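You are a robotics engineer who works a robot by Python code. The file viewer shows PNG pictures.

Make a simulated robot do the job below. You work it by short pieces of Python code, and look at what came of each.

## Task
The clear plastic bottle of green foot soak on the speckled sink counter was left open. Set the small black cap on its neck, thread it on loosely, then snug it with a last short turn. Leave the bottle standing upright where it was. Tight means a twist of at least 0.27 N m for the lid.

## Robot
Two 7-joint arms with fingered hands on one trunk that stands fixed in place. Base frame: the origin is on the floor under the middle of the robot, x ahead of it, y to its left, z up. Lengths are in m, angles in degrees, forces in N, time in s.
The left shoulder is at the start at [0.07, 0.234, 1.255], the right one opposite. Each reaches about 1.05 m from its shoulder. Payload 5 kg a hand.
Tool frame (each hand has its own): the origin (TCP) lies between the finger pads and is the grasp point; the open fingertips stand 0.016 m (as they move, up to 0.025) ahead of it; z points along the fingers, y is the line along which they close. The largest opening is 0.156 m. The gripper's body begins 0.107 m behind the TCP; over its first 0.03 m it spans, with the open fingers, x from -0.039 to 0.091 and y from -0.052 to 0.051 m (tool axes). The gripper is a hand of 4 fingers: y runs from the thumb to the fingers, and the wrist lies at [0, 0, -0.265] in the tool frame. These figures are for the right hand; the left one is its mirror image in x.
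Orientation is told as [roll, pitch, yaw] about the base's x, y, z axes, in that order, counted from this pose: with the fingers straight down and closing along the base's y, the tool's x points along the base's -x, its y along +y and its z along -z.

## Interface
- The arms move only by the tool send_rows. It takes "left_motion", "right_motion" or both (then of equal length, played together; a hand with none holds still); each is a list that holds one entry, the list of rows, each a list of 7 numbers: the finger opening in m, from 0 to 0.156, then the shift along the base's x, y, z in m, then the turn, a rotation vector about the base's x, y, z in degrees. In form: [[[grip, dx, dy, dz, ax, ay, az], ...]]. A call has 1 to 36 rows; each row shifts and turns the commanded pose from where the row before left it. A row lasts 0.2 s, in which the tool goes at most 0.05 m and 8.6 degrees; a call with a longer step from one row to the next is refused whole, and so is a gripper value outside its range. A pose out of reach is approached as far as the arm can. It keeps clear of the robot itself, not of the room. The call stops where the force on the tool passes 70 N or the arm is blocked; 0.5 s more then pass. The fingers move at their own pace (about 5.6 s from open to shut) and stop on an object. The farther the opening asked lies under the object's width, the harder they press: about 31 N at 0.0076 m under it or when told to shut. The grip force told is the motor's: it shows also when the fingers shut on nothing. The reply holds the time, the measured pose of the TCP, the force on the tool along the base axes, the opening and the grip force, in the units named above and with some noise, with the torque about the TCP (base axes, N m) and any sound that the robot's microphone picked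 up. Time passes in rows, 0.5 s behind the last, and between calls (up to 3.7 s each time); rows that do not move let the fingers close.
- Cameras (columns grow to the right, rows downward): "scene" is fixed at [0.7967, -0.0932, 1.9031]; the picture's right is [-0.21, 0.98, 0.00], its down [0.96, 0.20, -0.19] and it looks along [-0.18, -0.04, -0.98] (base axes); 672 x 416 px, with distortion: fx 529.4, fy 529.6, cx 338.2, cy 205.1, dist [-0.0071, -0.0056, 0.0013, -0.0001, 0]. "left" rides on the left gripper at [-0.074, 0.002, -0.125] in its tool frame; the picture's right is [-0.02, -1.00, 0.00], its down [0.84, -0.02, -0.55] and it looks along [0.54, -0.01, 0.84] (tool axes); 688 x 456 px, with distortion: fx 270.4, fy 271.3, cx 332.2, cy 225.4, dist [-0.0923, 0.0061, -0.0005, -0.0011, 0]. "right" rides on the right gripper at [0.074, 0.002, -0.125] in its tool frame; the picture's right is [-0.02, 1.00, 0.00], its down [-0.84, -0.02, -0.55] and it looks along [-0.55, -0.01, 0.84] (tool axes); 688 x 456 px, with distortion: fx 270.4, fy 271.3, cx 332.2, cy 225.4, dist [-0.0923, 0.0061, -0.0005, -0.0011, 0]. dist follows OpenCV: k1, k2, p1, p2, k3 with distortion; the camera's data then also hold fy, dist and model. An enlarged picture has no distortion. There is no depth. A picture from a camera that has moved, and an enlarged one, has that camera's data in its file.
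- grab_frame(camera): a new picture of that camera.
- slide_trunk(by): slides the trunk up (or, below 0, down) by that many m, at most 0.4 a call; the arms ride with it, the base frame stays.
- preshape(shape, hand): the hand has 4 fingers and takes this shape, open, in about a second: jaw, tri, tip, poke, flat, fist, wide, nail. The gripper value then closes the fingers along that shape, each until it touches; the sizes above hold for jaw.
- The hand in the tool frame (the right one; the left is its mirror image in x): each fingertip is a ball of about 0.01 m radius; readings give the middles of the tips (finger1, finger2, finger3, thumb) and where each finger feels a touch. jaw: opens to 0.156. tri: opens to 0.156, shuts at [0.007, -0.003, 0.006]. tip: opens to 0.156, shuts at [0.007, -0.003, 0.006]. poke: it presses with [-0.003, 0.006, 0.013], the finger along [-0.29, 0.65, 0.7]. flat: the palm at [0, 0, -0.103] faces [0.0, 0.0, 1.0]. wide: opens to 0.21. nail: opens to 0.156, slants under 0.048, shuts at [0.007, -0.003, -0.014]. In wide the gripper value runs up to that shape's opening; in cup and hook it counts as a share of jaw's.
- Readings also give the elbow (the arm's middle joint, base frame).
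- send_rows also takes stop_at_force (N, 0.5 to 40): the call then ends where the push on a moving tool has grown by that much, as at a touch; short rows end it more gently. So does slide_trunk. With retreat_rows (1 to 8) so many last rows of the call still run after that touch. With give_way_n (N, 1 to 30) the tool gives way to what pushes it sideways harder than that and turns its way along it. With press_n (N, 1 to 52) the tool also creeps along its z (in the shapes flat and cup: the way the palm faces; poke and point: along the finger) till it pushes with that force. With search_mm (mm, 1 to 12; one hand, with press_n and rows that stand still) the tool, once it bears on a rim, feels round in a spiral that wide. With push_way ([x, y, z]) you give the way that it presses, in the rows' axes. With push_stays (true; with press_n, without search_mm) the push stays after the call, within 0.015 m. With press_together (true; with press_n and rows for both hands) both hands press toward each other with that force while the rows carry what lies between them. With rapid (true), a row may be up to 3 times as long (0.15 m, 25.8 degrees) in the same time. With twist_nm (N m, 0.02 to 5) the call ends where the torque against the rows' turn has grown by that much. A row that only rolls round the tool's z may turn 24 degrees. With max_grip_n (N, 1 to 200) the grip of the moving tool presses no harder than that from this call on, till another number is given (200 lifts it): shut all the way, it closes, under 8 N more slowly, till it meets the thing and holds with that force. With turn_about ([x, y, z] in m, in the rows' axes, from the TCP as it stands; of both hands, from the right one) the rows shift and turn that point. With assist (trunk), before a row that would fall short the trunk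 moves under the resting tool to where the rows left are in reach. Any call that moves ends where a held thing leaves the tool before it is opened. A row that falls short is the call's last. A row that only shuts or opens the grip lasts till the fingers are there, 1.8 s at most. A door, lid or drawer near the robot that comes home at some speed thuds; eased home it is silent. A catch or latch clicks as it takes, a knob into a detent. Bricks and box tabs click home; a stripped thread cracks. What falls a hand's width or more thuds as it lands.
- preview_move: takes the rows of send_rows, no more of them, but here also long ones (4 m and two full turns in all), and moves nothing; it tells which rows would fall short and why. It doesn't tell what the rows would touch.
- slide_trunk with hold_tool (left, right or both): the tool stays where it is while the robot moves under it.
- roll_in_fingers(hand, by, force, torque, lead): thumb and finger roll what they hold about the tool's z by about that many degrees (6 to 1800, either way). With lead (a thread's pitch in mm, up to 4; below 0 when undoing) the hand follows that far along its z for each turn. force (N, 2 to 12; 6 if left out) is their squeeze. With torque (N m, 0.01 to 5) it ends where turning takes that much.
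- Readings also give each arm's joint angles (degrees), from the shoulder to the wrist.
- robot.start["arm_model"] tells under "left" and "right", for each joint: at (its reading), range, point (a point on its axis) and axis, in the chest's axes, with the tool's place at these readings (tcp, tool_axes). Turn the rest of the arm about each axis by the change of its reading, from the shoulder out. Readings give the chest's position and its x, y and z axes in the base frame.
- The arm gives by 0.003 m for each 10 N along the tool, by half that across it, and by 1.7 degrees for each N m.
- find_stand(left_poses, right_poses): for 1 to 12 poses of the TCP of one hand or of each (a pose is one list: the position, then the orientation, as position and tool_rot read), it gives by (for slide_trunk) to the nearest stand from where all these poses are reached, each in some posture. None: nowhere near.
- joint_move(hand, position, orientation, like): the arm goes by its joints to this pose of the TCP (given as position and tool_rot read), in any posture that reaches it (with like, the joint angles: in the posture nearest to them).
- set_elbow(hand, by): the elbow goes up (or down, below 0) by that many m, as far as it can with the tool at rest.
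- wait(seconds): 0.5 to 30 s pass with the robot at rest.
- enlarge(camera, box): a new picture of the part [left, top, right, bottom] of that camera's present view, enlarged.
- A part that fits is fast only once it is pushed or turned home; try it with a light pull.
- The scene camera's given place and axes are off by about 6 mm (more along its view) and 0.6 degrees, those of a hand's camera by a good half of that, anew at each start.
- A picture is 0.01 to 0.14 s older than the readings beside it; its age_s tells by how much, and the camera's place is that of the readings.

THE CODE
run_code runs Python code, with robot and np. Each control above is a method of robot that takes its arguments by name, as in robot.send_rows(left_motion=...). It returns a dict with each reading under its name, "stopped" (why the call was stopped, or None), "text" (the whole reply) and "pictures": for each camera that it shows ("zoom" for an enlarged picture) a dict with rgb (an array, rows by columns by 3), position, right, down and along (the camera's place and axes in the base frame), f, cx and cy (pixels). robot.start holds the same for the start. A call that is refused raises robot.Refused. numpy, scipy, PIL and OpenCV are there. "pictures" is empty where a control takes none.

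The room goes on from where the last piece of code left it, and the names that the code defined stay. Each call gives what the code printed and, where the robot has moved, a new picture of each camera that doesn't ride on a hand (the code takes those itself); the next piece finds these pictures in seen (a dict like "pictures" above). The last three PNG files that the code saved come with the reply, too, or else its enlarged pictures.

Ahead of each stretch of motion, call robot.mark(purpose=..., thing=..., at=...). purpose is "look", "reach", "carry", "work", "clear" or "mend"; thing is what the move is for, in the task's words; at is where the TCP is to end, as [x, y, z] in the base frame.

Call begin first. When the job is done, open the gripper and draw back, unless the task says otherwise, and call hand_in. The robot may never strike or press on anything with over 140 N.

Request:
begin()

```text
The code runs in /workdir/runs/start0.
time: 0.0
left_position: [0.7035, 0.2678, 1.237]
left_tool_rot: [0.0, 0.1, 0.1]
left_contact_force: [-0.6, -1.1, -0.2]
left_torque: [-0.01, 0.02, 0.01]
left_opening: 0.1557
left_finger_force: 0.0
left_shape: jaw
left_fingertips: [[-0.0223, 0.088, 0.0062], [0.0213, 0.0876, 0.0058], [0.0222, -0.088, 0.0058], [-0.0225, -0.0884, 0.0057]]
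left_joint angles: [107.0, 39.7, -83.2, 58.4, -87.8, 111.8, -70.1]
left_elbow: [0.3473, 0.4339, 1.3403]
right_position: [0.4847, -0.2267, 1.2593]
right_tool_rot: [-0.1, 0.0, 0.0]
right_contact_force: [0.2, -0.6, 0.0]
right_torque: [0.0, 0.03, -0.03]
right_opening: 0.156
right_finger_force: 0.1
right_shape: jaw
right_fingertips: [[0.0222, 0.0866, 0.0054], [-0.0226, 0.087, 0.0061], [-0.0218, -0.0869, 0.006], [0.0219, -0.0872, 0.0056]]
right_joint angles: [-4.7, 139.3, 20.5, 106.0, -39.7, 86.3, 115.9]
right_elbow: [0.1218, -0.4539, 1.5248]
trunk travel left (down, up): [-0.64, 0.3]
chest position: [-0.0001, 0.0008, 1.2545]
chest axes: [[1.0, 0.0004, -0.0002], [-0.0004, 1.0, 0.0], [0.0002, 0.0, 1.0]]
at 0 s; pictures: scene
```

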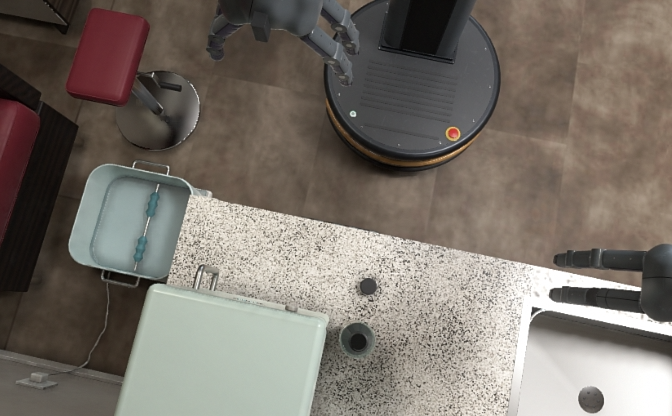

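```python
from PIL import Image
import json
print(robot.start.keys())
print(robot.start['arm_model'])
z=robot.enlarge(camera='scene',box=[310,265,410,375])
Image.fromarray(z['pictures']['zoom']['rgb']).save('z.png')
print({k:v for k,v in z['pictures']['zoom'].items() if k!='rgb'})
print({k:v for k,v in robot.start['pictures']['scene'].items() if k!='rgb'})
Z0=z['pictures']['zoom']
L0=robot.grab_frame(camera='left')['pictures']['left']; R0=robot.grab_frame(camera='right')['pictures']['right']
Image.fromarray(L0['rgb']).save('l.png');Image.fromarray(R0['rgb']).save('r.png')
for p in (L0,R0): print({k:v for k,v in p.items() if k!='rgb'})
```

```text
dict_keys(['stopped', 'text', 'time', 'left_position', 'left_tool_rot', 'left_contact_force', 'left_torque', 'left_opening', 'left_finger_force', 'left_shape', 'left_fingertips', 'left_joint angles', 'left_elbow', 'right_position', 'right_tool_rot', 'right_contact_force', 'right_torque', 'right_opening', 'right_finger_force', 'right_shape', 'right_fingertips', 'right_joint angles', 'right_elbow', 'trunk travel left (down, up)', 'chest position', 'chest axes', 'pictures', 'arm_model'])
{'left': {'at': [106.97, 39.75, -83.21, 58.4, -87.84, 111.84, -70.08], 'range': [[-66.0, 170.0], [-23.0, 147.0], [-147.0, 147.0], [2.0, 144.0], [-164.0, 164.0], [-115.0, 115.0], [-172.0, 172.0]], 'point': [[0.0698, 0.157, 0.0001], [0.0698, 0.2336, 0.0001], [0.1473, 0.301, 0.0238], [0.347, 0.4332, 0.0888], [0.4758, 0.4216, 0.1402], [0.7036, 0.2672, 0.2471], [0.7036, 0.2672, 0.1921]], 'axis': [[0.0, -1.0, 0.0], [-0.2921, 0.0, 0.9564], [-0.7353, -0.6394, -0.2245], [0.3623, -0.0909, -0.9276], [-0.8731, 0.3151, -0.3719], [0.3395, 0.9406, -0.0001], [0.0001, 0.0001, 1.0]], 'slides': [False, False, False, False, False, False, False], 'tcp': [0.7036, 0.2672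, -0.0175], 'tool_axes': [[-1.0, -0.0012, 0.0001], [-0.0012, 1.0, -0.0001], [-0.0001, -0.0001, -1.0]]}, 'right': {'at': [-4.73, 139.33, 20.51, 105.97, -39.69, 86.3, 115.92], 'range': [[-66.0, 170.0], [-23.0, 147.0], [-147.0, 147.0], [2.0, 144.0], [-164.0, 164.0], [-115.0, 115.0], [-172.0, 172.0]], 'point': [[0.0698, -0.157, 0.0001], [0.0698, -0.2336, 0.0001], [0.0764, -0.3023, 0.0798], [0.123, -0.4539, 0.2707], [0.255, -0.4132, 0.2873], [0.4836, -0.2272, 0.2691], [0.4837, -0.2272, 0.2141]], 'axis': [[0.0, -1.0, 0.0], [-0.9966, 0.0, 0.0822], [0.0624, -0.6517, 0.7559], [-0.2989, 0.7104, 0.6371], [0.8983, 0.4348, -0.0634], [-0.4357, 0.9001, -0.0003], [0.0012, 0.0002, -1.0]], 'slides': [False, False, False, False, False, False, False], 'tcp': [0.4839, -0.2272, 0.0045], 'tool_axes': [[-1.0, 0.0015, -0.0012], [0.0015, 1.0, 0.0002], [0.0012, 0.0002, -1.0]]}}
{'position': array([ 0.7967, -0.0932,  1.9031]), 'right': array([-0.2086,  0.978 ,  0.    ]), 'down': array([ 0.9608,  0.205 , -0.1868]), 'along': array([-0.1827, -0.039 , -0.9824]), 'f': 2003.1, 'cx': 253.3, 'cy': -226.5, 'age_s': 0.134}
{'position': array([ 0.7967, -0.0932,  1.9031]), 'right': array([-0.2086,  0.978 ,  0.    ]), 'down': array([ 0.9608,  0.205 , -0.1868]), 'along': array([-0.1827, -0.039 , -0.9824]), 'f': 529.4, 'cx': 338.2, 'cy': 205.1, 'fy': 529.6, 'dist': array([-0.0071, -0.0056,  0.0013, -0.0001,  0.    ]), 'model': 'radial', 'age_s': 0.134}
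{'position': array([0.7774, 0.2684, 1.3631]), 'right': array([ 2.570e-02, -9.997e-01, -2.000e-04]), 'down': array([-0.8386, -0.0217,  0.5444]), 'along': array([-0.5442, -0.0139, -0.8388]), 'f': 270.4, 'cx': 332.2, 'cy': 225.4, 'fy': 271.3, 'dist': array([-0.0923,  0.0061, -0.0005, -0.0011,  0.    ]), 'model': 'radial', 'age_s': 0.137}
{'position': array([ 0.4088, -0.2254,  1.3818]), 'right': array([ 2.450e-02,  9.997e-01, -4.000e-04]), 'down': array([ 0.8385, -0.0204,  0.5445]), 'along': array([ 0.5443, -0.0136, -0.8388]), 'f': 270.4, 'cx': 332.2, 'cy': 225.4, 'fy': 271.3, 'dist': array([-0.0923,  0.0061, -0.0005, -0.0011,  0.    ]), 'model': 'radial', 'age_s': 0.128}
at 0 s; pictures: z.png, l.png, r.png
```

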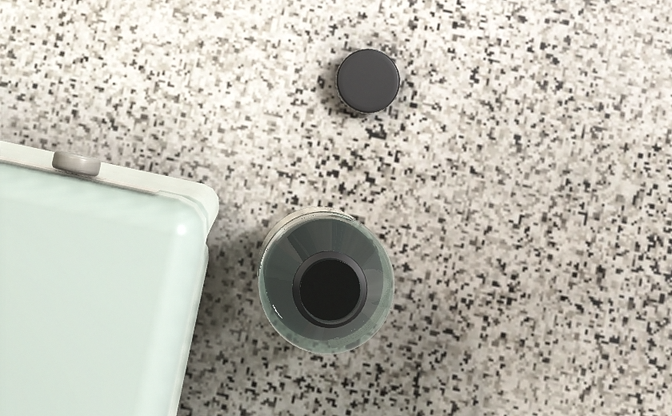

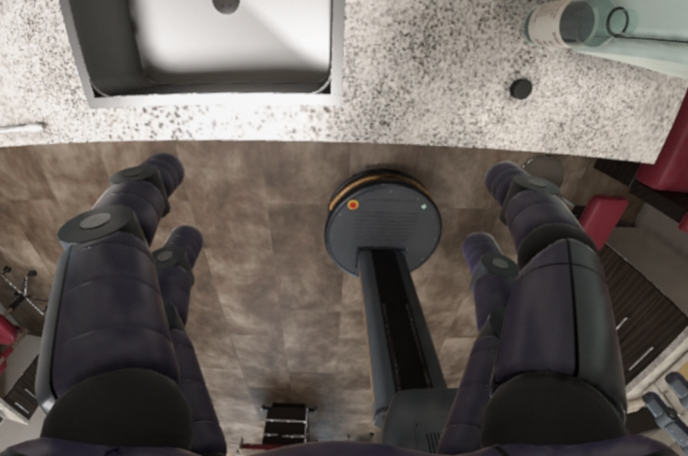

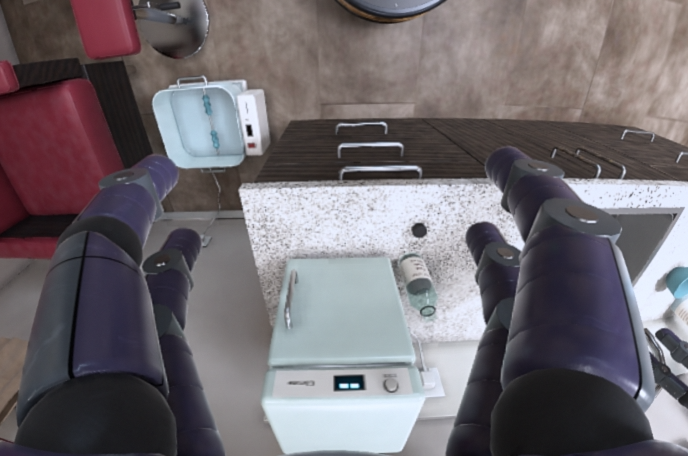

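```python
ZL=robot.enlarge(camera='left',box=[490,0,660,112])['pictures']['zoom']
ZR=robot.enlarge(camera='right',box=[340,212,505,322])['pictures']['zoom']
Image.fromarray(ZL['rgb']).save('zl.png');Image.fromarray(ZR['rgb']).save('zr.png')
for p in (ZL,ZR): print({k:v for k,v in p.items() if k!='rgb'},p['rgb'].shape)
```

```text
{'position': array([0.7774, 0.2684, 1.3631]), 'right': array([ 2.570e-02, -9.997e-01, -2.000e-04]), 'down': array([-0.8386, -0.0217,  0.5444]), 'along': array([-0.5442, -0.0139, -0.8388]), 'f': 631.6, 'cx': -387.0, 'cy': 730.5, 'age_s': 0.137} (452, 688, 3)
{'position': array([ 0.4088, -0.2254,  1.3818]), 'right': array([ 2.450e-02,  9.997e-01, -4.000e-04]), 'down': array([ 0.8385, -0.0204,  0.5445]), 'along': array([ 0.5443, -0.0136, -0.8388]), 'f': 1056.4, 'cx': -28.9, 'cy': 54.0, 'age_s': 0.128} (452, 688, 3)
at 0 s; pictures: zl.png, zr.png
```

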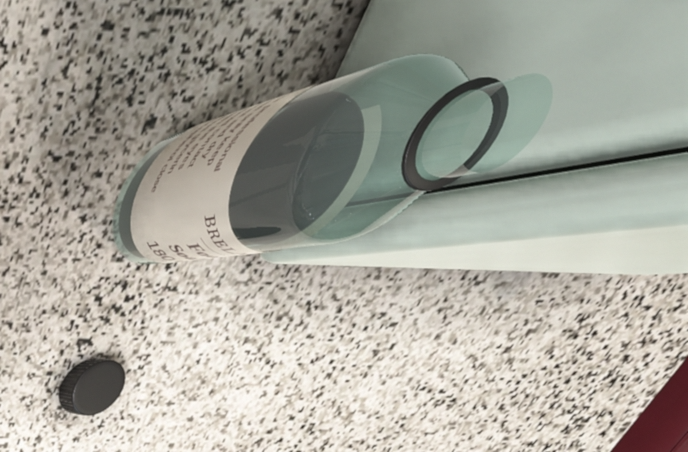

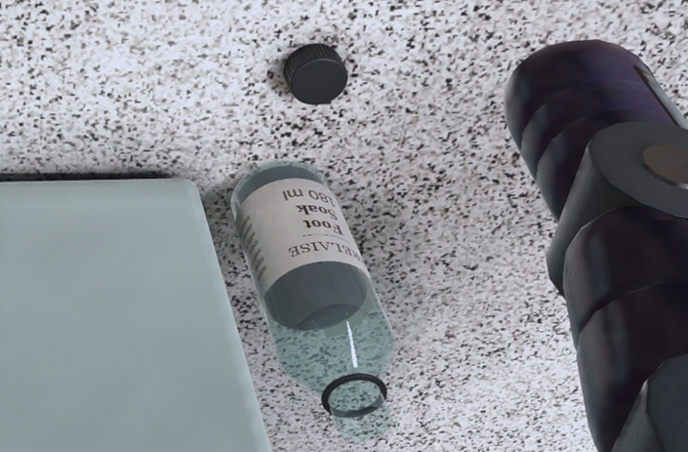

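```python
import cv2
def ray(p,u,v):
    if 'dist' in p:
        K=np.array([[p['f'],0,p['cx']],[0,p['fy'],p['cy']],[0,0,1]])
        x,y=cv2.undistortPoints(np.array([[[u,v]]],float),K,np.array(p['dist']))[0,0]
    else: x,y=(u-p['cx'])/p['f'],(v-p['cy'])/p['f']
    d=np.array(p['right'])*x+np.array(p['down'])*y+np.array(p['along'])
    return np.array(p['position']),d/np.linalg.norm(d)
def tri(obs):
    A=np.zeros((3,3));b=np.zeros(3);rs=[ray(*o) for o in obs]
    for o,d in rs:
        M=np.eye(3)-np.outer(d,d);A+=M;b+=M@o
    X=np.linalg.solve(A,b)
    return X.round(4),[round(float(np.linalg.norm(np.cross(X-o,d))),4) for o,d in rs]
def onz(p,u,v,z):
    o,d=ray(p,u,v);return (o+d*(z-o[2])/d[2]).round(4)
def proj(p,X):
    X=np.atleast_2d(X)-p['position']
    c=np.stack([X@p['right'],X@p['down'],X@p['along']],1)
    if 'dist' in p:
        K=np.array([[p['f'],0,p['cx']],[0,p['fy'],p['cy']],[0,0,1]])
        return cv2.projectPoints(c,np.zeros(3),np.zeros(3),K,np.array(p['dist']))[0][:,0]
    return c[:,:2]/c[:,2:]*p['f']+[p['cx'],p['cy']]
for n,o in dict(cap=[(Z0,367,80),(ZL,98,387),(ZR,318,81)],ring=[(Z0,330,290),(ZL,455,134),(ZR,354,395)],top=[(Z0,330,292),(ZL,507,122),(ZR,362,424)]).items():
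    print(n,tri(o),tri(o[1:]),tri(o[:2]),tri(o[::2]))
ZL2=robot.enlarge(camera='left',box=[590,0,650,40])['pictures']['zoom']
ZR2=robot.enlarge(camera='right',box=[398,285,458,325])['pictures']['zoom']
ZR3=robot.enlarge(camera='right',box=[385,217,460,267])['pictures']['zoom']
for n,p in dict(a=ZL2,b=ZR2,c=ZR3).items(): Image.fromarray(p['rgb']).save(n+'.png')
```

```text
cap (array([ 0.7481, -0.0442,  0.8989]), [0.002, 0.0023, 0.0042]) (array([ 0.7471, -0.0433,  0.8999]), [0.0032, 0.0032]) (array([ 0.7495, -0.0457,  0.9   ]), [0.0, 0.0]) (array([ 0.7481, -0.0429,  0.8954]), [0.0029, 0.0029])
ring (array([ 0.8436, -0.0488,  1.0359]), [0.0017, 0.003, 0.0044]) (array([ 0.8426, -0.0479,  1.0366]), [0.0036, 0.0036]) (array([ 0.8449, -0.0501,  1.0381]), [0.0003, 0.0003]) (array([ 0.844 , -0.0474,  1.0322]), [0.0026, 0.0026])
top (array([ 0.8439, -0.0495,  1.0523]), [0.0014, 0.0027, 0.0038]) (array([ 0.8432, -0.0486,  1.0528]), [0.0031, 0.0031]) (array([ 0.8449, -0.0507,  1.0541]), [0.0005, 0.0005]) (array([ 0.8439, -0.0484,  1.0494]), [0.0022, 0.0022])
at 0 s; pictures: a.png, b.png, c.png
```

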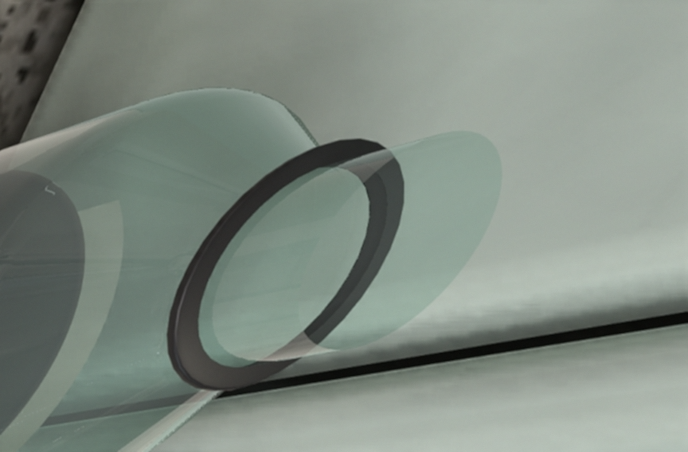

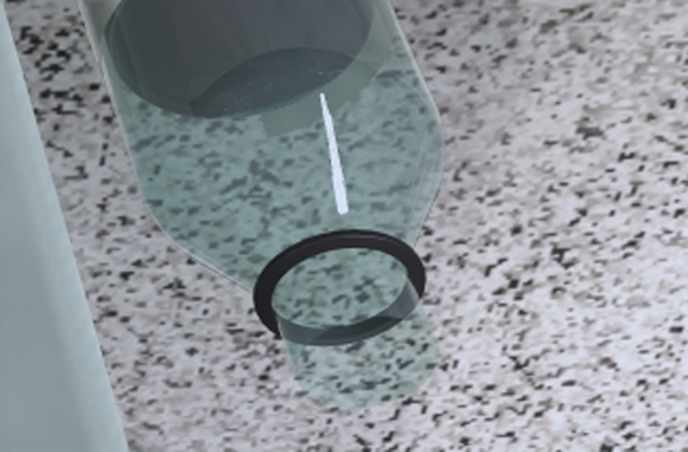

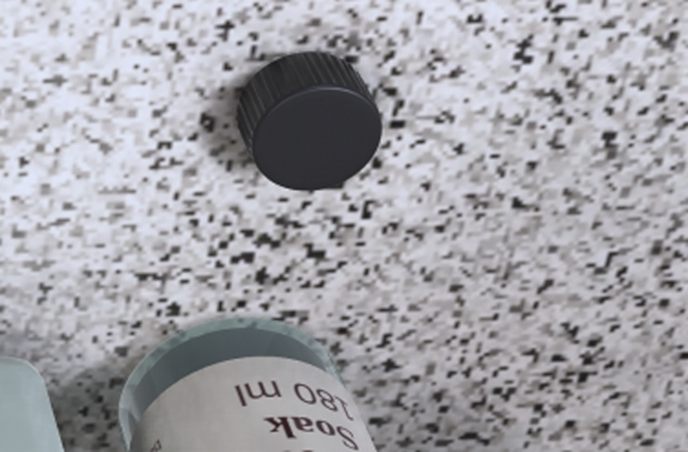

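```python
S0=robot.start['pictures']['scene']
ZS=robot.enlarge(camera='scene',box=[110,236,400,416])['pictures']['zoom']
ZR4=robot.enlarge(camera='right',box=[230,245,540,456])['pictures']['zoom']
ZL4=robot.enlarge(camera='left',box=[490,0,688,132])['pictures']['zoom']
for n,p in dict(a=ZS,b=ZR4,c=ZL4).items(): Image.fromarray(p['rgb']).resize((p['rgb'].shape[1]*2,p['rgb'].shape[0]*2),Image.LANCZOS).save(n+'.png')
```

```text
at 0 s; pictures: a.png, b.png, c.png
```

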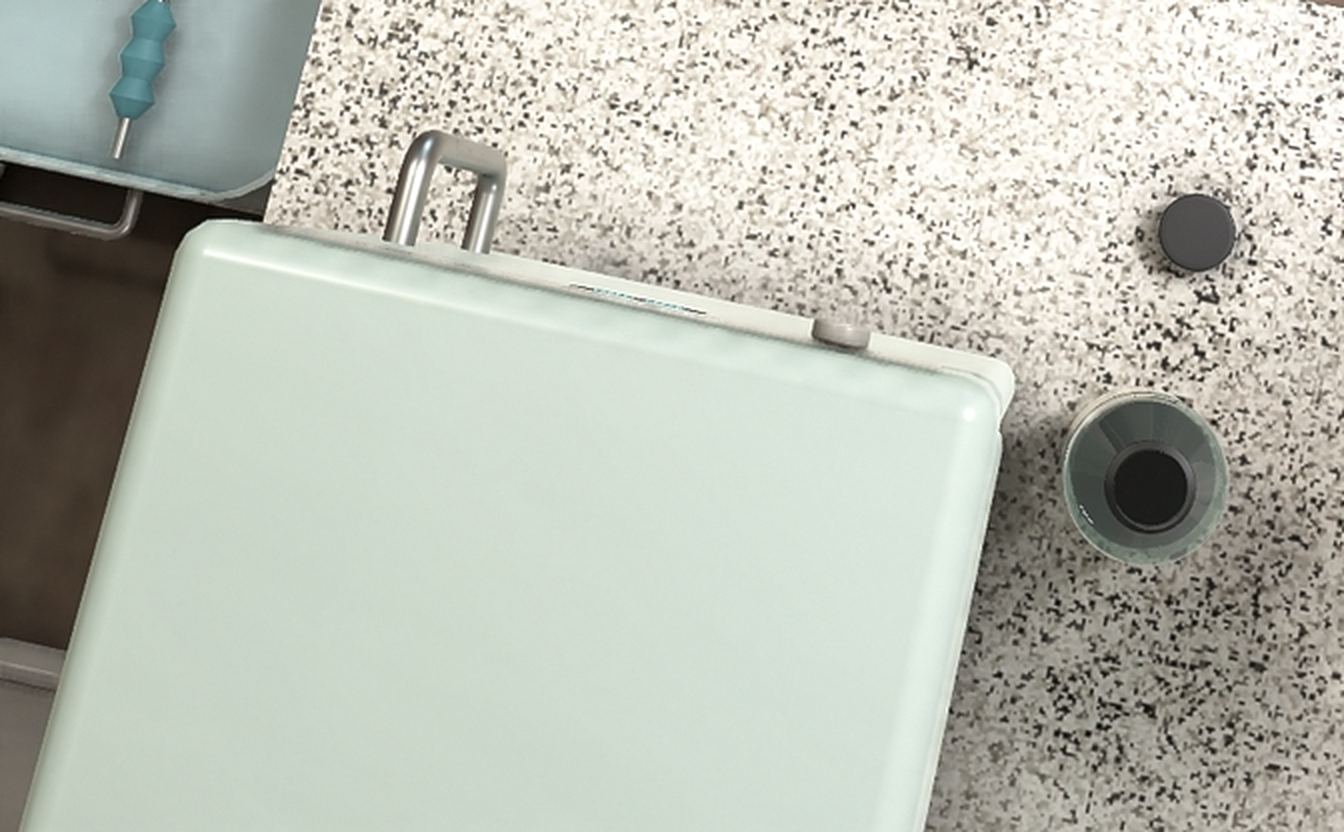

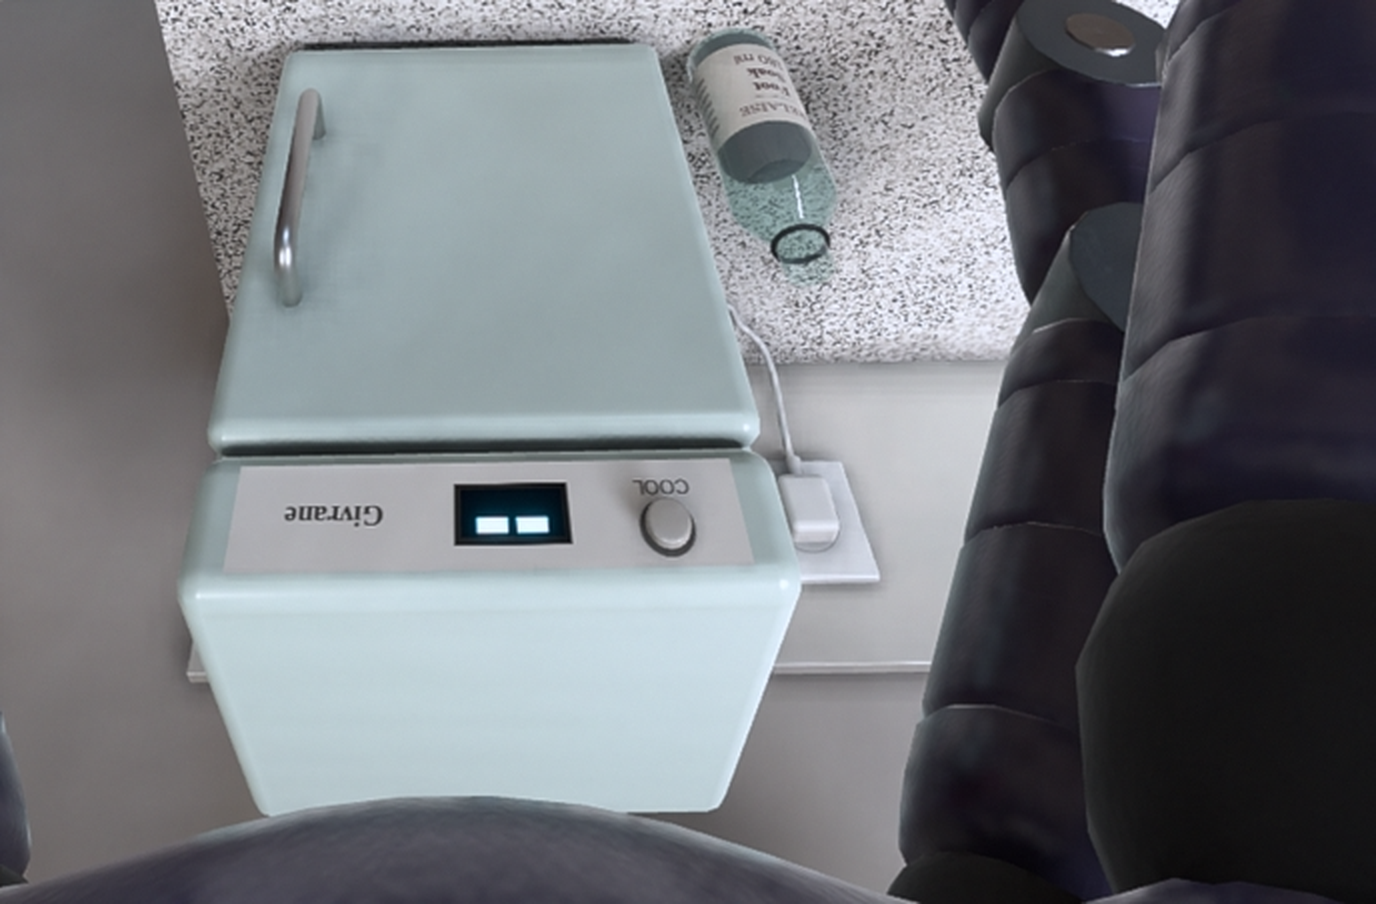

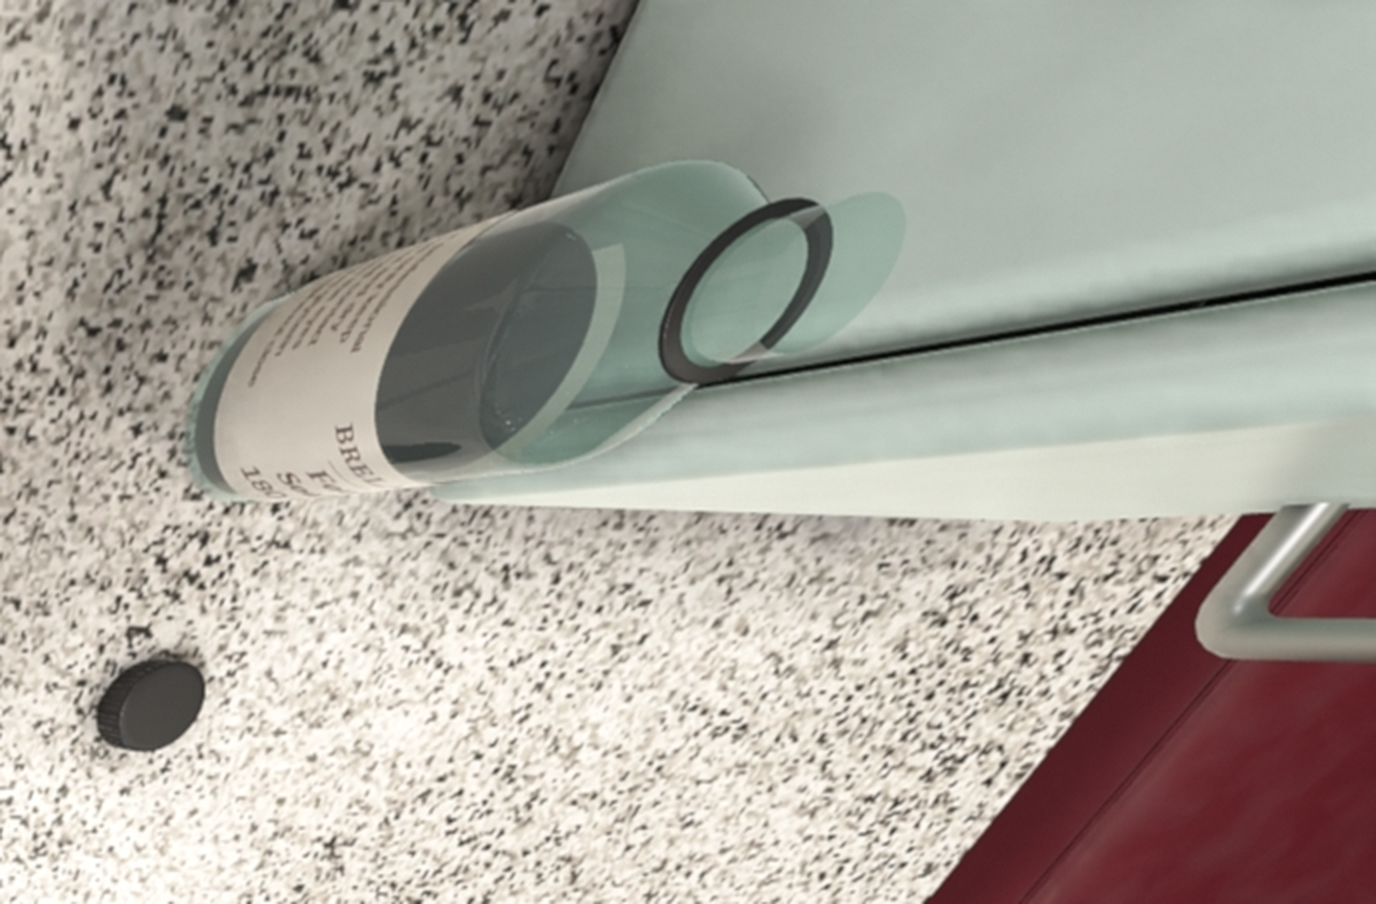

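```python
print('button',tri([(ZS,841/2,322/2),(ZR4,668/2,522/2)]))
print('top corner L',tri([(ZS,985/2,392/2),(ZR4,790/2,585/2)]))
print('top corner R',tri([(ZS,197/2,238/2),(ZR4,190/2,590/2)]))
print('door top L',tri([(ZS,1008/2,366/2),(ZR4,752/2,428/2)]))
print('door bottom L',tri([(ZL4,438/2,495/2),(ZR4,652/2,48/2)]))
print('counter corner',tri([(S0,190,195),(R0,241,184),(L0,655,163)]))
for z in (0.88,0.885):
  print('fridge side bottom',onz(ZL4,638/2,0,z),onz(ZL4,553/2,192/2,z))
  print('counter edge',onz(S0,190,195,z),onz(S0,550,268,z), 'sink',onz(S0,525,295,z),onz(S0,508,410,z))
for z in (1.2,):
  print('side',onz(ZS,1001/2,440/2,z),onz(ZS,925/2,828/2,z))
print('cap bottom',tri([(ZL,86,391),(ZR,313,66)]))
```

```text
button (array([ 0.8091, -0.1517,  1.1909]), [0.002, 0.002])
top corner L (array([ 0.8191, -0.1076,  1.2089]), [0.0013, 0.0013])
top corner R (array([ 0.8245, -0.3352,  1.2059]), [0.0002, 0.0002])
door top L (array([ 0.8127, -0.1057,  1.1514]), [0.0008, 0.0008])
door bottom L (array([ 0.8145, -0.1072,  0.906 ]), [0.0038, 0.0038])
counter corner (array([ 0.6419, -0.4243,  0.8811]), [0.0058, 0.0129, 0.01])
fridge side bottom [ 0.9426 -0.1216  0.88  ] [ 0.9003 -0.1228  0.88  ]
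counter edge [ 0.6475 -0.4244  0.88  ] [0.6417 0.2908 0.88  ] sink [0.7025 0.251  0.88  ] [0.9152 0.2506 0.88  ]
fridge side bottom [ 0.9409 -0.1176  0.885 ] [ 0.899  -0.1187  0.885 ]
counter edge [ 0.6483 -0.4228  0.885 ] [0.6424 0.289  0.885 ] sink [0.703  0.2493 0.885 ] [0.9146 0.2489 0.885 ]
side [ 0.8317 -0.1018  1.2   ] [ 0.9365 -0.1001  1.2   ]
cap bottom (array([ 0.744 , -0.0436,  0.8894]), [0.0031, 0.0031])
at 0 s; pictures: none, as the robot has not moved
```

```python
from scipy.spatial.transform import Rotation as Rot
B0=np.diag([-1.,1,-1])
def Rm(rpy): return Rot.from_euler('xyz',rpy,degrees=True).as_matrix()@B0
def circ(c,r,n=72):
    t=np.linspace(0,2*np.pi,n);return np.array(c)+r*np.stack([np.cos(t),np.sin(t),0*t],1)
def overlay(p,curves,name,s=2):
    im=cv2.resize(p['rgb'],None,fx=s,fy=s,interpolation=cv2.INTER_CUBIC)
    for c in curves:
        for u in proj(p,c): cv2.circle(im,(int(round((u[0]+.5)*s-.5)),int(round((u[1]+.5)*s-.5))),1,(255,0,0),-1)
    Image.fromarray(im).save(name)
for p,uv,cuv,n in ((ZL,(455,134),(98,387),'a'),(ZR,(354,395),(318,81),'b')):
    c=onz(p,*uv,1.036);k=onz(p,*cuv,0.899);print(c,k)
    overlay(p,[circ([c[0],c[1],z],r) for z,r in ((0.885,.029),(1.01,.029),(1.036,.016),(1.052,.013))]+[circ([k[0],k[1],z],.0157,36) for z in (.899,.885)],n+'.png')
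print(robot.find_stand(right_poses=[[0.844,-0.055,1.055,0,0,-90]]))
print(robot.find_stand(right_poses=[[0.752,0.0,1.06,0,0,0],[0.755,-0.04,0.90,0,0,0]],left_poses=[[0.844,-0.049,0.97,0,-82,-70],[0.745,0,0.97,0,-82,-70]]))
print(Rm([0,-82,-70]))
```

```text
[ 0.8456 -0.0522  1.036 ] [ 0.7494 -0.0463  0.899 ]
[ 0.8384 -0.047   1.036 ] [ 0.7446 -0.0416  0.899 ]
{'stopped': None, 'text': 'by: None', 'by': None, 'pictures': {}}
{'stopped': None, 'text': 'by: -0.1', 'by': -0.1, 'pictures': {}}
[[-4.76000039e-02  9.39692621e-01  3.38691627e-01]
 [ 1.30779936e-01  3.42020143e-01 -9.30547597e-01]
 [-9.90268069e-01 -5.55111512e-17 -1.39173101e-01]]
at 0 s; pictures: scene, a.png, b.png
```

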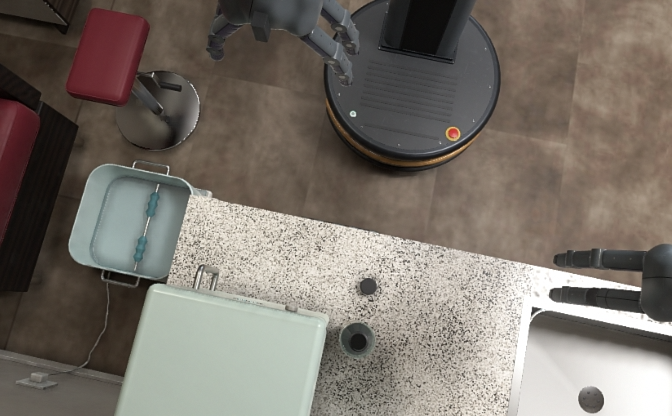

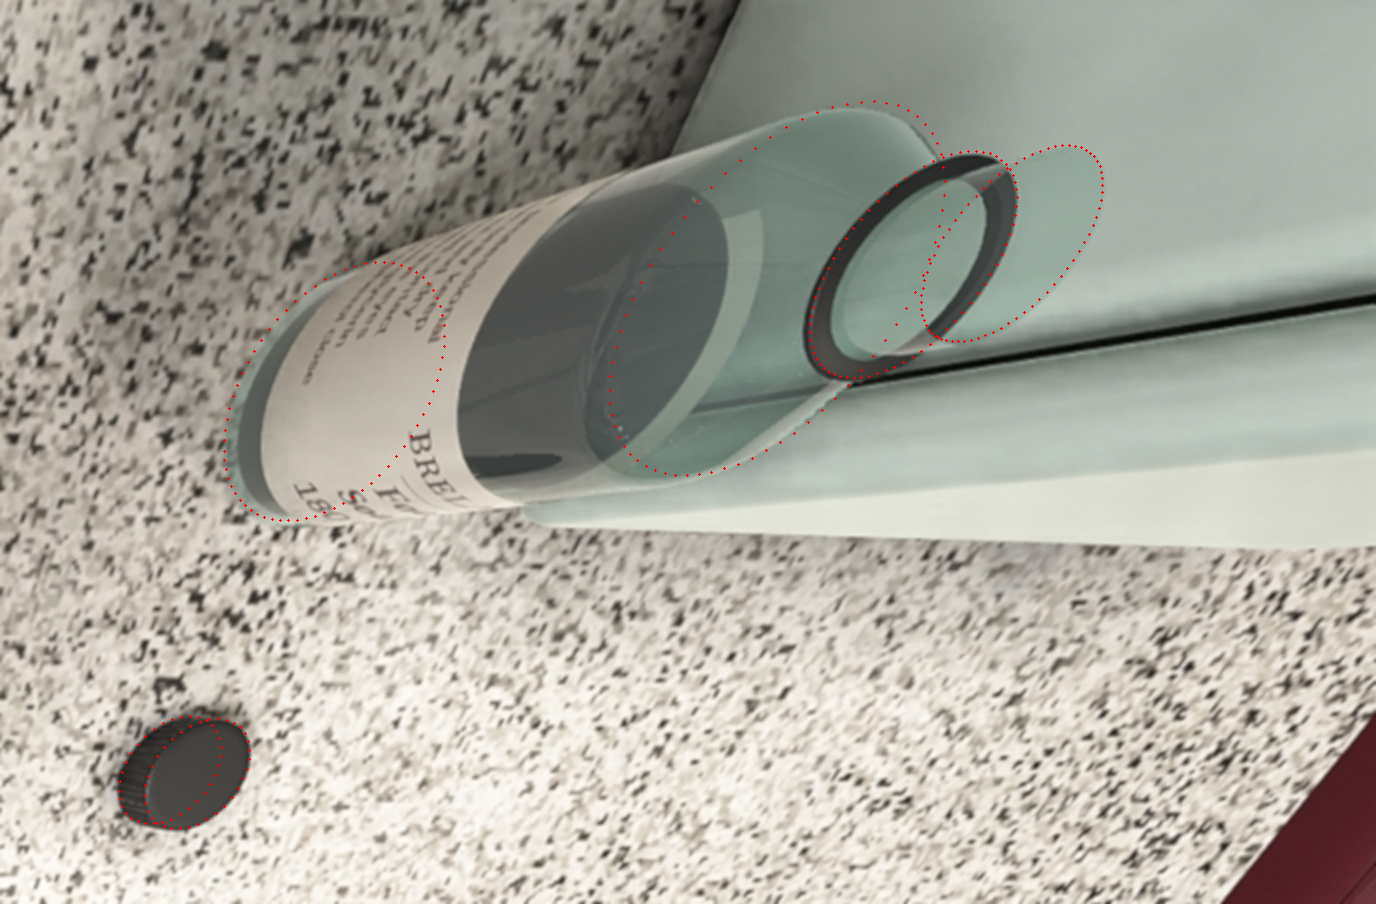

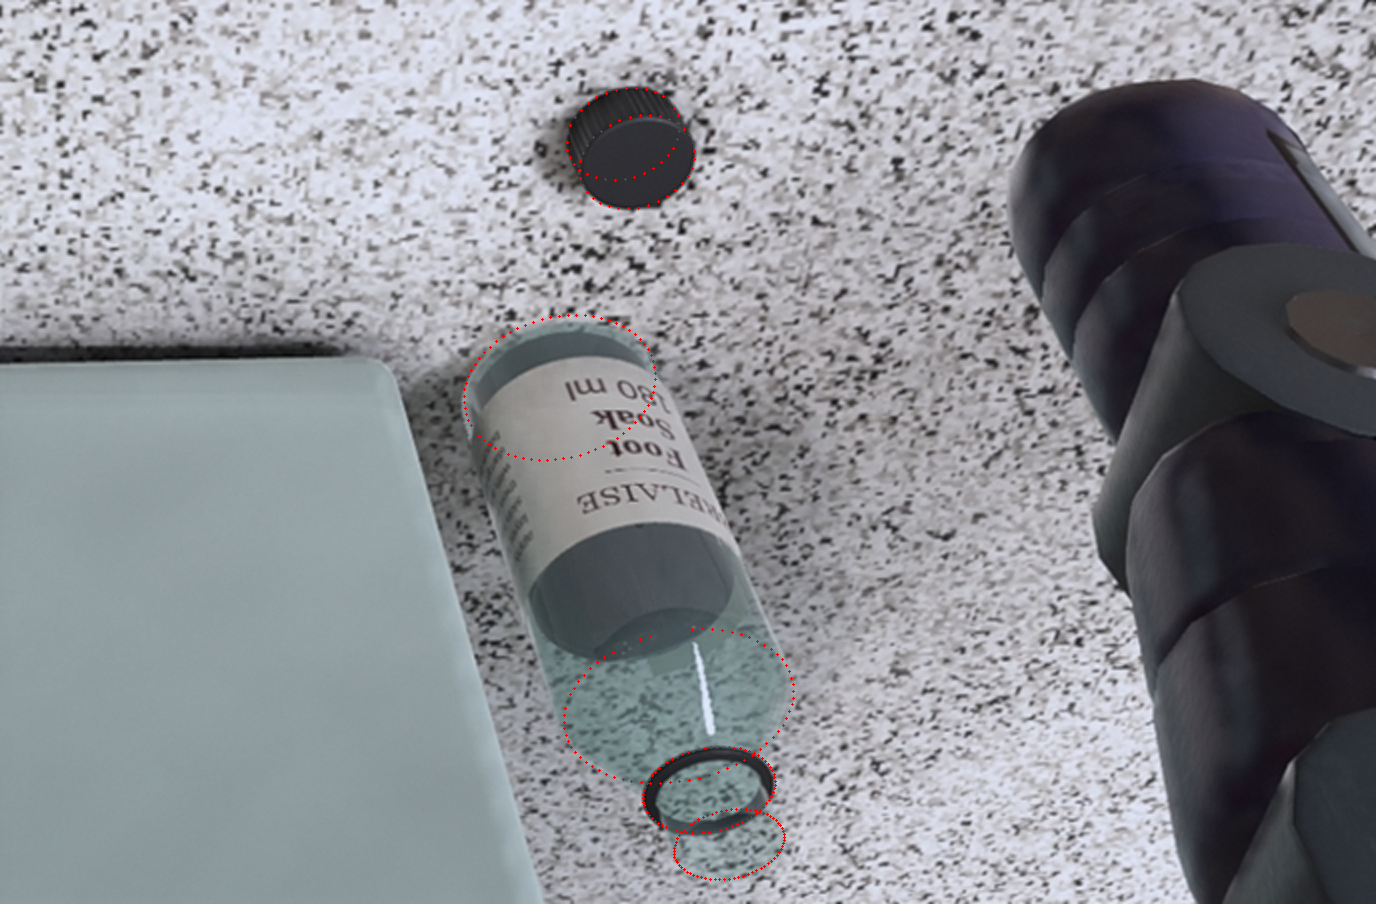

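```python
from scipy.spatial.transform import Slerp
from scipy.interpolate import CubicSpline
st=robot.start
cmd={h:dict(p=np.array(st[h+'_position']),R=Rm(st[h+'_tool_rot']),g=0.156) for h in ('left','right')}
def ease(n):
    t=np.arange(n+1)/n; return 0.6*(3*t**2-2*t**3)+0.4*t
def seg(s,p,R=None,g=None,n=10,ctrl=()):
    "Bezier path from state s to p; gives rows and end state"
    R=s['R'] if R is None else R; g=s['g'] if g is None else g
    P=np.array([s['p'],*ctrl,p],float);u=ease(n)
    from math import comb
    k=len(P)-1
    pts=sum(comb(k,i)*((1-u)**(k-i)*u**i)[:,None]*P[i] for i in range(k+1))
    rv=Rot.from_matrix(R@s['R'].T).as_rotvec(degrees=True)
    rows=[[float(g),*map(float,pts[i+1]-pts[i]),*map(float,rv*(u[i+1]-u[i]))] for i in range(n)]
    return rows,dict(p=np.array(p,float),R=R,g=g)
for ps in ([0.752,0.0,1.06,0,0,0],[0.755,-0.04,0.90,0,0,0],[0.745,0.0,1.13,0,0,0]): print(ps,robot.find_stand(right_poses=[ps])['by'])
for yaw in (-50,-60,-70):
  for ps in ([0.844,-0.049,0.97,0,-82,yaw],[0.745,0,0.97,0,-82,yaw]): print(ps,robot.find_stand(left_poses=[ps])['by'])
  RL=Rm([0,-82,yaw]);G=np.array([0.844,-0.049,0.97])
  r1,s1=seg(cmd['left'],G-0.16*RL[:,2],RL,0.09,18)
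  r2,s2=seg(s1,G,n=6); r3,s3=seg(s2,[0.745,0,0.97],n=6)
  print(yaw,robot.preview_move(left_motion=[r1+r2+r3])['text'])
r1,s1=seg(cmd['right'],[0.755,-0.04,0.98],None,0.05,18); r2,s2=seg(s1,[0.755,-0.04,0.90],n=4); r3,s3=seg(s2,[0.75,0,1.13],n=8)
print(robot.preview_move(right_motion=[r1+r2+r3]))
```

```text
[0.752, 0.0, 1.06, 0, 0, 0] 0.0
[0.755, -0.04, 0.9, 0, 0, 0] 0.0
[0.745, 0.0, 1.13, 0, 0, 0] 0.1
[0.844, -0.049, 0.97, 0, -82, -50] -0.1
[0.745, 0, 0.97, 0, -82, -50] 0.0
-50 every row is in reach
left fingertips at the last pose, as now bent (base frame): [[0.818, 0.049, 0.991], [0.815, 0.053, 0.947], [0.68, -0.06, 0.947], [0.684, -0.064, 0.991]]
[0.844, -0.049, 0.97, 0, -82, -60] -0.2
[0.745, 0, 0.97, 0, -82, -60] 0.0
-60 left hand would fall short: row 23, 24 (row 23: joint 7 at its end (1 is at the shoulder); short by 0.02 m and 0.0 degrees; another posture of the arm reaches the last pose; with assist the robot looks for a place from which the rows are in reach)
left fingertips at the last pose, as now bent (base frame): [[0.826, 0.035, 0.991], [0.823, 0.041, 0.947], [0.671, -0.047, 0.947], [0.674, -0.053, 0.991]]
[0.844, -0.049, 0.97, 0, -82, -70] -0.2
[0.745, 0, 0.97, 0, -82, -70] 0.0
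-70 left hand would fall short: row 18, 20, 21, 22, 23, 24 (row 18: joint 7 at its end (1 is at the shoulder); short by 0.007 m and 2.0 degrees; another posture of the arm reaches the last pose; with assist the robot looks for a place from which the rows are in reach)
left fingertips at the last pose, as now bent (base frame): [[0.831, 0.021, 0.991], [0.829, 0.027, 0.947], [0.664, -0.033, 0.947], [0.666, -0.039, 0.991]]
{'stopped': None, 'text': 'right hand would fall short: row 12, 13, 14, 15, 16, 17, 18, 20, 21, 27, 28, 29, 30 (row 12: joint 1, 2 at its end (1 is at the shoulder); short by 0.021 m and 0.0 degrees; another posture of the arm reaches the last pose; with assist the robot looks for a place from which the rows are in reach)\nright fingertips at the last pose, as now bent (base frame): [[0.728, 0.086, 1.123], [0.772, 0.086, 1.123], [0.772, -0.088, 1.123], [0.728, -0.088, 1.123]]', 'right hand would fall short': 'row 12, 13, 14, 15, 16, 17, 18, 20, 21, 27, 28, 29, 30 (row 12: joint 1, 2 at its end (1 is at the shoulder); short by 0.021 m and 0.0 degrees; another posture of the arm reaches the last pose; with assist the robot looks for a place from which the rows are in reach)', 'right fingertips at the last pose, as now bent (base frame)': [[0.728, 0.086, 1.123], [0.772, 0.086, 1.123], [0.772, -0.088, 1.123], [0.728, -0.088, 1.123]], 'pictures': {}}
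at 0 s; pictures: scene
```

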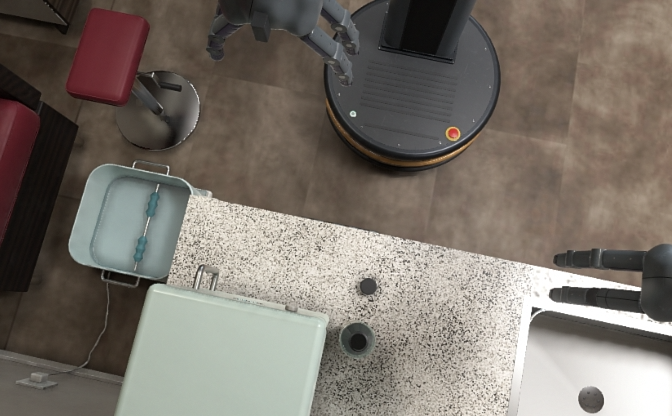

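```python
from scipy.optimize import least_squares
AM=st['arm_model']
def rodr(a,t):
    K=np.array([[0,-a[2],a[1]],[a[2],0,-a[0]],[-a[1],a[0],0]]);return np.eye(3)+np.sin(t)*K+(1-np.cos(t))*K@K
def fk(h,q,cz=1.2545):
    m=AM[h];R=np.eye(3);t=np.array([0,0,cz]);pts=[]
    for i in range(7):
        a=np.array(m['axis'][i]);a=a/np.linalg.norm(a);p=np.array(m['point'][i])
        pts.append(R@p+t)
        Ri=rodr(a,np.radians(q[i]-m['at'][i]));t=R@(p-Ri@p)+t;R=R@Ri
    return R@np.array(m['tcp'])+t,R@np.array(m['tool_axes']).T,np.array(pts)
def ik(h,p,R,q0,cz=1.2545,w=0.002,mg=3,elb=None):
    rg=np.array(AM[h]['range']);lo,hi=rg[:,0]+mg,rg[:,1]-mg
    q0=np.clip(q0,lo+.1,hi-.1)
    def f(q):
        P,Q,pts=fk(h,q,cz)
        e=[(P-p)*100,Rot.from_matrix(Q@R.T).as_rotvec()*30,w*(q-q0)]
        if elb is not None: e.append([(pts[3][2]-elb)*5])
        return np.concatenate(e)
    s=least_squares(f,q0,bounds=(lo,hi))
    return s.x.round(1),round(float(np.linalg.norm(s.fun[:6]))/100,4),fk(h,s.x,cz)[2][3].round(3)
np.set_printoptions(suppress=True,linewidth=160)
for cz in (1.2545,1.19):
  print('chest',cz)
  for p in ([0.755,-0.04,0.90],[0.74,-0.04,0.98],[0.75,0,1.06],[0.73,-0.03,1.06],[0.73,-0.03,1.11],[0.70,-0.05,1.06],[0.70,-0.1,1.06]):
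    print(p,ik('right',np.array(p),Rm([0,0,0]),AM['right']['at'],cz),ik('right',np.array(p),Rm([0,0,0]),[107,30,83,58,88,100,70],cz))
  for yaw in (-45,-55,-65):
   for pit in (-82,-76):
    print(yaw,pit,[ik('left',np.array(p),Rm([0,pit,yaw]),AM['left']['at'],cz) for p in ([0.844,-0.049,0.97],[0.73,-0.03,0.97])])
```

```text
chest 1.2545
[0.755, -0.04, 0.9] (array([-63. , 144. ,  44.6,  87.9, -62.7,  49.6, 126.1]), 0.1358, array([ 0.346, -0.422,  1.369])) (array([ 85.1, -12.3, 144. ,   5. ,  34.6,  87. ,  99.5]), 0.0472, array([ 0.414, -0.178,  1.198]))
[0.74, -0.04, 0.98] (array([-63. , 144. ,  52.6,  85.5, -64.3,  60.2, 127.9]), 0.1059, array([ 0.346, -0.419,  1.373])) (array([ 91.3, -12.8, 144. ,   5. ,  35.4,  95.1,  99.8]), 0.0623, array([ 0.417, -0.175,  1.236]))
[0.75, 0, 1.06] (array([-63. , 144. ,  61.4,  83.9, -65.5,  66.7, 130.2]), 0.1207, array([ 0.345, -0.417,  1.377])) (array([ 97.8, -15.5, 144. ,   5. ,  37.2,  99. , 102.5]), 0.0438, array([ 0.414, -0.158,  1.275]))
[0.73, -0.03, 1.06] (array([-63. , 144. ,  61.2,  83.3, -65.7,  69.9, 129.7]), 0.0937, array([ 0.345, -0.417,  1.377])) (array([ 97.8, -13.7, 144. ,   5. ,  36.6, 101.6, 100.6]), 0.0651, array([ 0.416, -0.169,  1.275]))
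[0.73, -0.03, 1.11] (array([-63. , 144. ,  66.4,  81.1, -66.5,  75.6, 129.8]), 0.0909, array([ 0.345, -0.416,  1.38 ])) (array([101.8, -13.6, 144. ,   5. ,  37.4, 105. , 100.5]), 0.0603, array([ 0.414, -0.17 ,  1.3  ]))
[0.7, -0.05, 1.06] (array([-63. , 144. ,  61.6,  84. , -66.2,  73.2, 130.6]), 0.0669, array([ 0.345, -0.417,  1.378])) (array([ 97.7, -12.8, 144. ,   5. ,  36.1, 104.8,  99.7]), 0.0912, array([ 0.417, -0.174,  1.275]))
[0.7, -0.1, 1.06] (array([-63. , 144. ,  60. ,  80.2, -65.7,  76.3, 126.6]), 0.0408, array([ 0.345, -0.417,  1.377])) (array([117. , -20. , 144. ,  48.8,  41.3,  89.4,  78.8]), 0.0857, array([ 0.382, -0.132,  1.384]))
-45 -82 [(array([  77.7,   33. , -100.6,   69.9, -123. ,  -13.2,  -62.7]), 0.0, array([0.374, 0.398, 1.182])), (array([  52.6,   47.9,  -74.7,   93.7, -115.3,   -3.4,  -90.1]), 0.0, array([0.281, 0.473, 1.104]))]
-45 -76 [(array([  42.1,   25.4,  -50. ,   70. ,  -82. ,   18.3, -144.2]), 0.0, array([0.306, 0.362, 1.025])), (array([  55.4,   48.4,  -73.9,   95.9, -122. ,    6. ,  -81.2]), 0.0, array([0.286, 0.476, 1.116]))]
-55 -82 [(array([  31.6,    6. ,  -17.2,   61.6,  -89.8,   43.5, -169. ]), 0.0058, array([0.28 , 0.261, 0.973])), (array([  19.2,   26.1,  -30.8,   87.1,  -77. ,   30.5, -162.9]), 0.0, array([0.203, 0.373, 0.959]))]
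-55 -76 [(array([  40.8,   19.9,  -41.3,   62.6,  -73.3,   33.5, -162.7]), 0.0, array([0.309, 0.333, 1.015])), (array([  28.6,   35.6,  -42.7,   88.9,  -78. ,   25.9, -150.4]), 0.0, array([0.234, 0.42 , 1.004]))]
-65 -82 [(array([  36.6,    6.1,  -16.1,   56.2,  -89.9,   54.5, -169. ]), 0.026, array([0.304, 0.262, 0.992])), (array([  20.5,   17.6,  -21.1,   79.3,  -80.2,   49.8, -169. ]), 0.0001, array([0.217, 0.328, 0.948]))]
-65 -76 [(array([  40. ,    7.8,  -19.6,   53.1,  -89.8,   55.2, -169. ]), 0.0066, array([0.318, 0.27 , 1.007])), (array([  29.2,   30.5,  -37.7,   81.6,  -71.6,   40.7, -162.7]), 0.0, array([0.245, 0.395, 0.994]))]
chest 1.19
[0.755, -0.04, 0.9] (array([-63. , 144. ,  50.7,  85.2, -63.6,  57.5, 126.7]), 0.1176, array([ 0.346, -0.42 ,  1.307])) (array([ 90.2, -12.4, 144. ,   5. ,  35.4,  92.5,  99.5]), 0.0511, array([ 0.417, -0.177,  1.165]))
[0.74, -0.04, 0.98] (array([-63. , 144. ,  59.1,  82.6, -65.2,  68.1, 128.2]), 0.0954, array([ 0.346, -0.417,  1.312])) (array([ 96.5, -12.7, 144. ,   5. ,  36.3,  99.9,  99.7]), 0.061, array([ 0.418, -0.175,  1.203]))
[0.75, 0, 1.06] (array([-63. , 144. ,  67.8,  81.2, -66.4,  73.6, 130.4]), 0.1176, array([ 0.345, -0.416,  1.316])) (array([102.9, -15.3, 144. ,   5. ,  38.3, 103.2, 102.4]), 0.0372, array([ 0.411, -0.16 ,  1.241]))
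[0.73, -0.03, 1.06] (array([-63. , 144. ,  67.9,  80.4, -66.7,  77.2, 129.8]), 0.0908, array([ 0.345, -0.416,  1.316])) (array([103. , -13.5, 144. ,   5. ,  37.6, 105.9, 100.5]), 0.0584, array([ 0.413, -0.17 ,  1.242]))
[0.73, -0.03, 1.11] (array([-63. , 144. ,  73.1,  78.3, -67.7,  82.4, 129.8]), 0.0927, array([ 0.344, -0.415,  1.319])) (array([107. , -13.2, 144. ,   5. ,  38.4, 108.8, 100.3]), 0.0503, array([ 0.409, -0.172,  1.266]))
[0.7, -0.05, 1.06] (array([-63. , 144. ,  68.5,  81. , -67.2,  80.8, 130.6]), 0.0641, array([ 0.345, -0.415,  1.317])) (array([103.1, -12.6, 144. ,   5. ,  37. , 109.1,  99.5]), 0.0845, array([ 0.414, -0.176,  1.243]))
[0.7, -0.1, 1.06] (array([-63. , 144. ,  67.2,  77. , -67.2,  84.4, 126.5]), 0.0382, array([ 0.345, -0.416,  1.316])) (array([122.4, -20. , 144. ,  48.4,  40.3,  94. ,  79.2]), 0.0785, array([ 0.368, -0.132,  1.348]))
-45 -82 [(array([  40.8,   24.8,  -44.6,   74.1,  -81.8,   18.4, -145.6]), 0.0, array([0.302, 0.36 , 0.957])), (array([  53.3,   49.9,  -67.6,   99.6, -121.8,    5.2,  -81.7]), 0.0, array([0.278, 0.483, 1.051]))]
-45 -76 [(array([  52.9,   31.8,  -59.4,   74.8,  -85.4,   17. , -127.9]), 0.0, array([0.33 , 0.395, 1.014])), (array([  62.6,   51. ,  -74.7,  100.7, -122.4,   11.2,  -74.9]), 0.0, array([0.292, 0.487, 1.085]))]
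-55 -82 [(array([  39.9,   19.2,  -36.4,   66.7,  -73.2,   34. , -162.5]), 0.0, array([0.307, 0.33 , 0.948])), (array([  26.5,   33.4,  -36.1,   92.4,  -78.3,   27.5, -150.5]), 0.0, array([0.229, 0.411, 0.93 ]))]
-55 -76 [(array([  46.4,   24.4,  -45.3,   67.6,  -75.3,   33. , -152. ]), 0.0, array([0.325, 0.357, 0.98 ])), (array([  38.4,   42. ,  -49.3,   93.5,  -78.9,   24.2, -138.5]), 0.0, array([0.259, 0.45 , 0.986]))]
-65 -82 [(array([  39.9,    5.5,  -14.4,   56.3,  -89.5,   57.4, -169. ]), 0.0024, array([0.319, 0.259, 0.942])), (array([  27.9,   28.3,  -31.7,   85. ,  -71.8,   42.4, -161.4]), 0.0, array([0.243, 0.385, 0.923]))]
-65 -76 [(array([  49.2,   20.1,  -42.4,   57.7,  -67.9,   46.4, -164.9]), 0.0, array([0.341, 0.334, 0.988])), (array([  35. ,   34.7,  -40.2,   86.2,  -72.3,   40.1, -153.6]), 0.0, array([0.263, 0.416, 0.958]))]
at 0 s; pictures: none, as the robot has not moved
```

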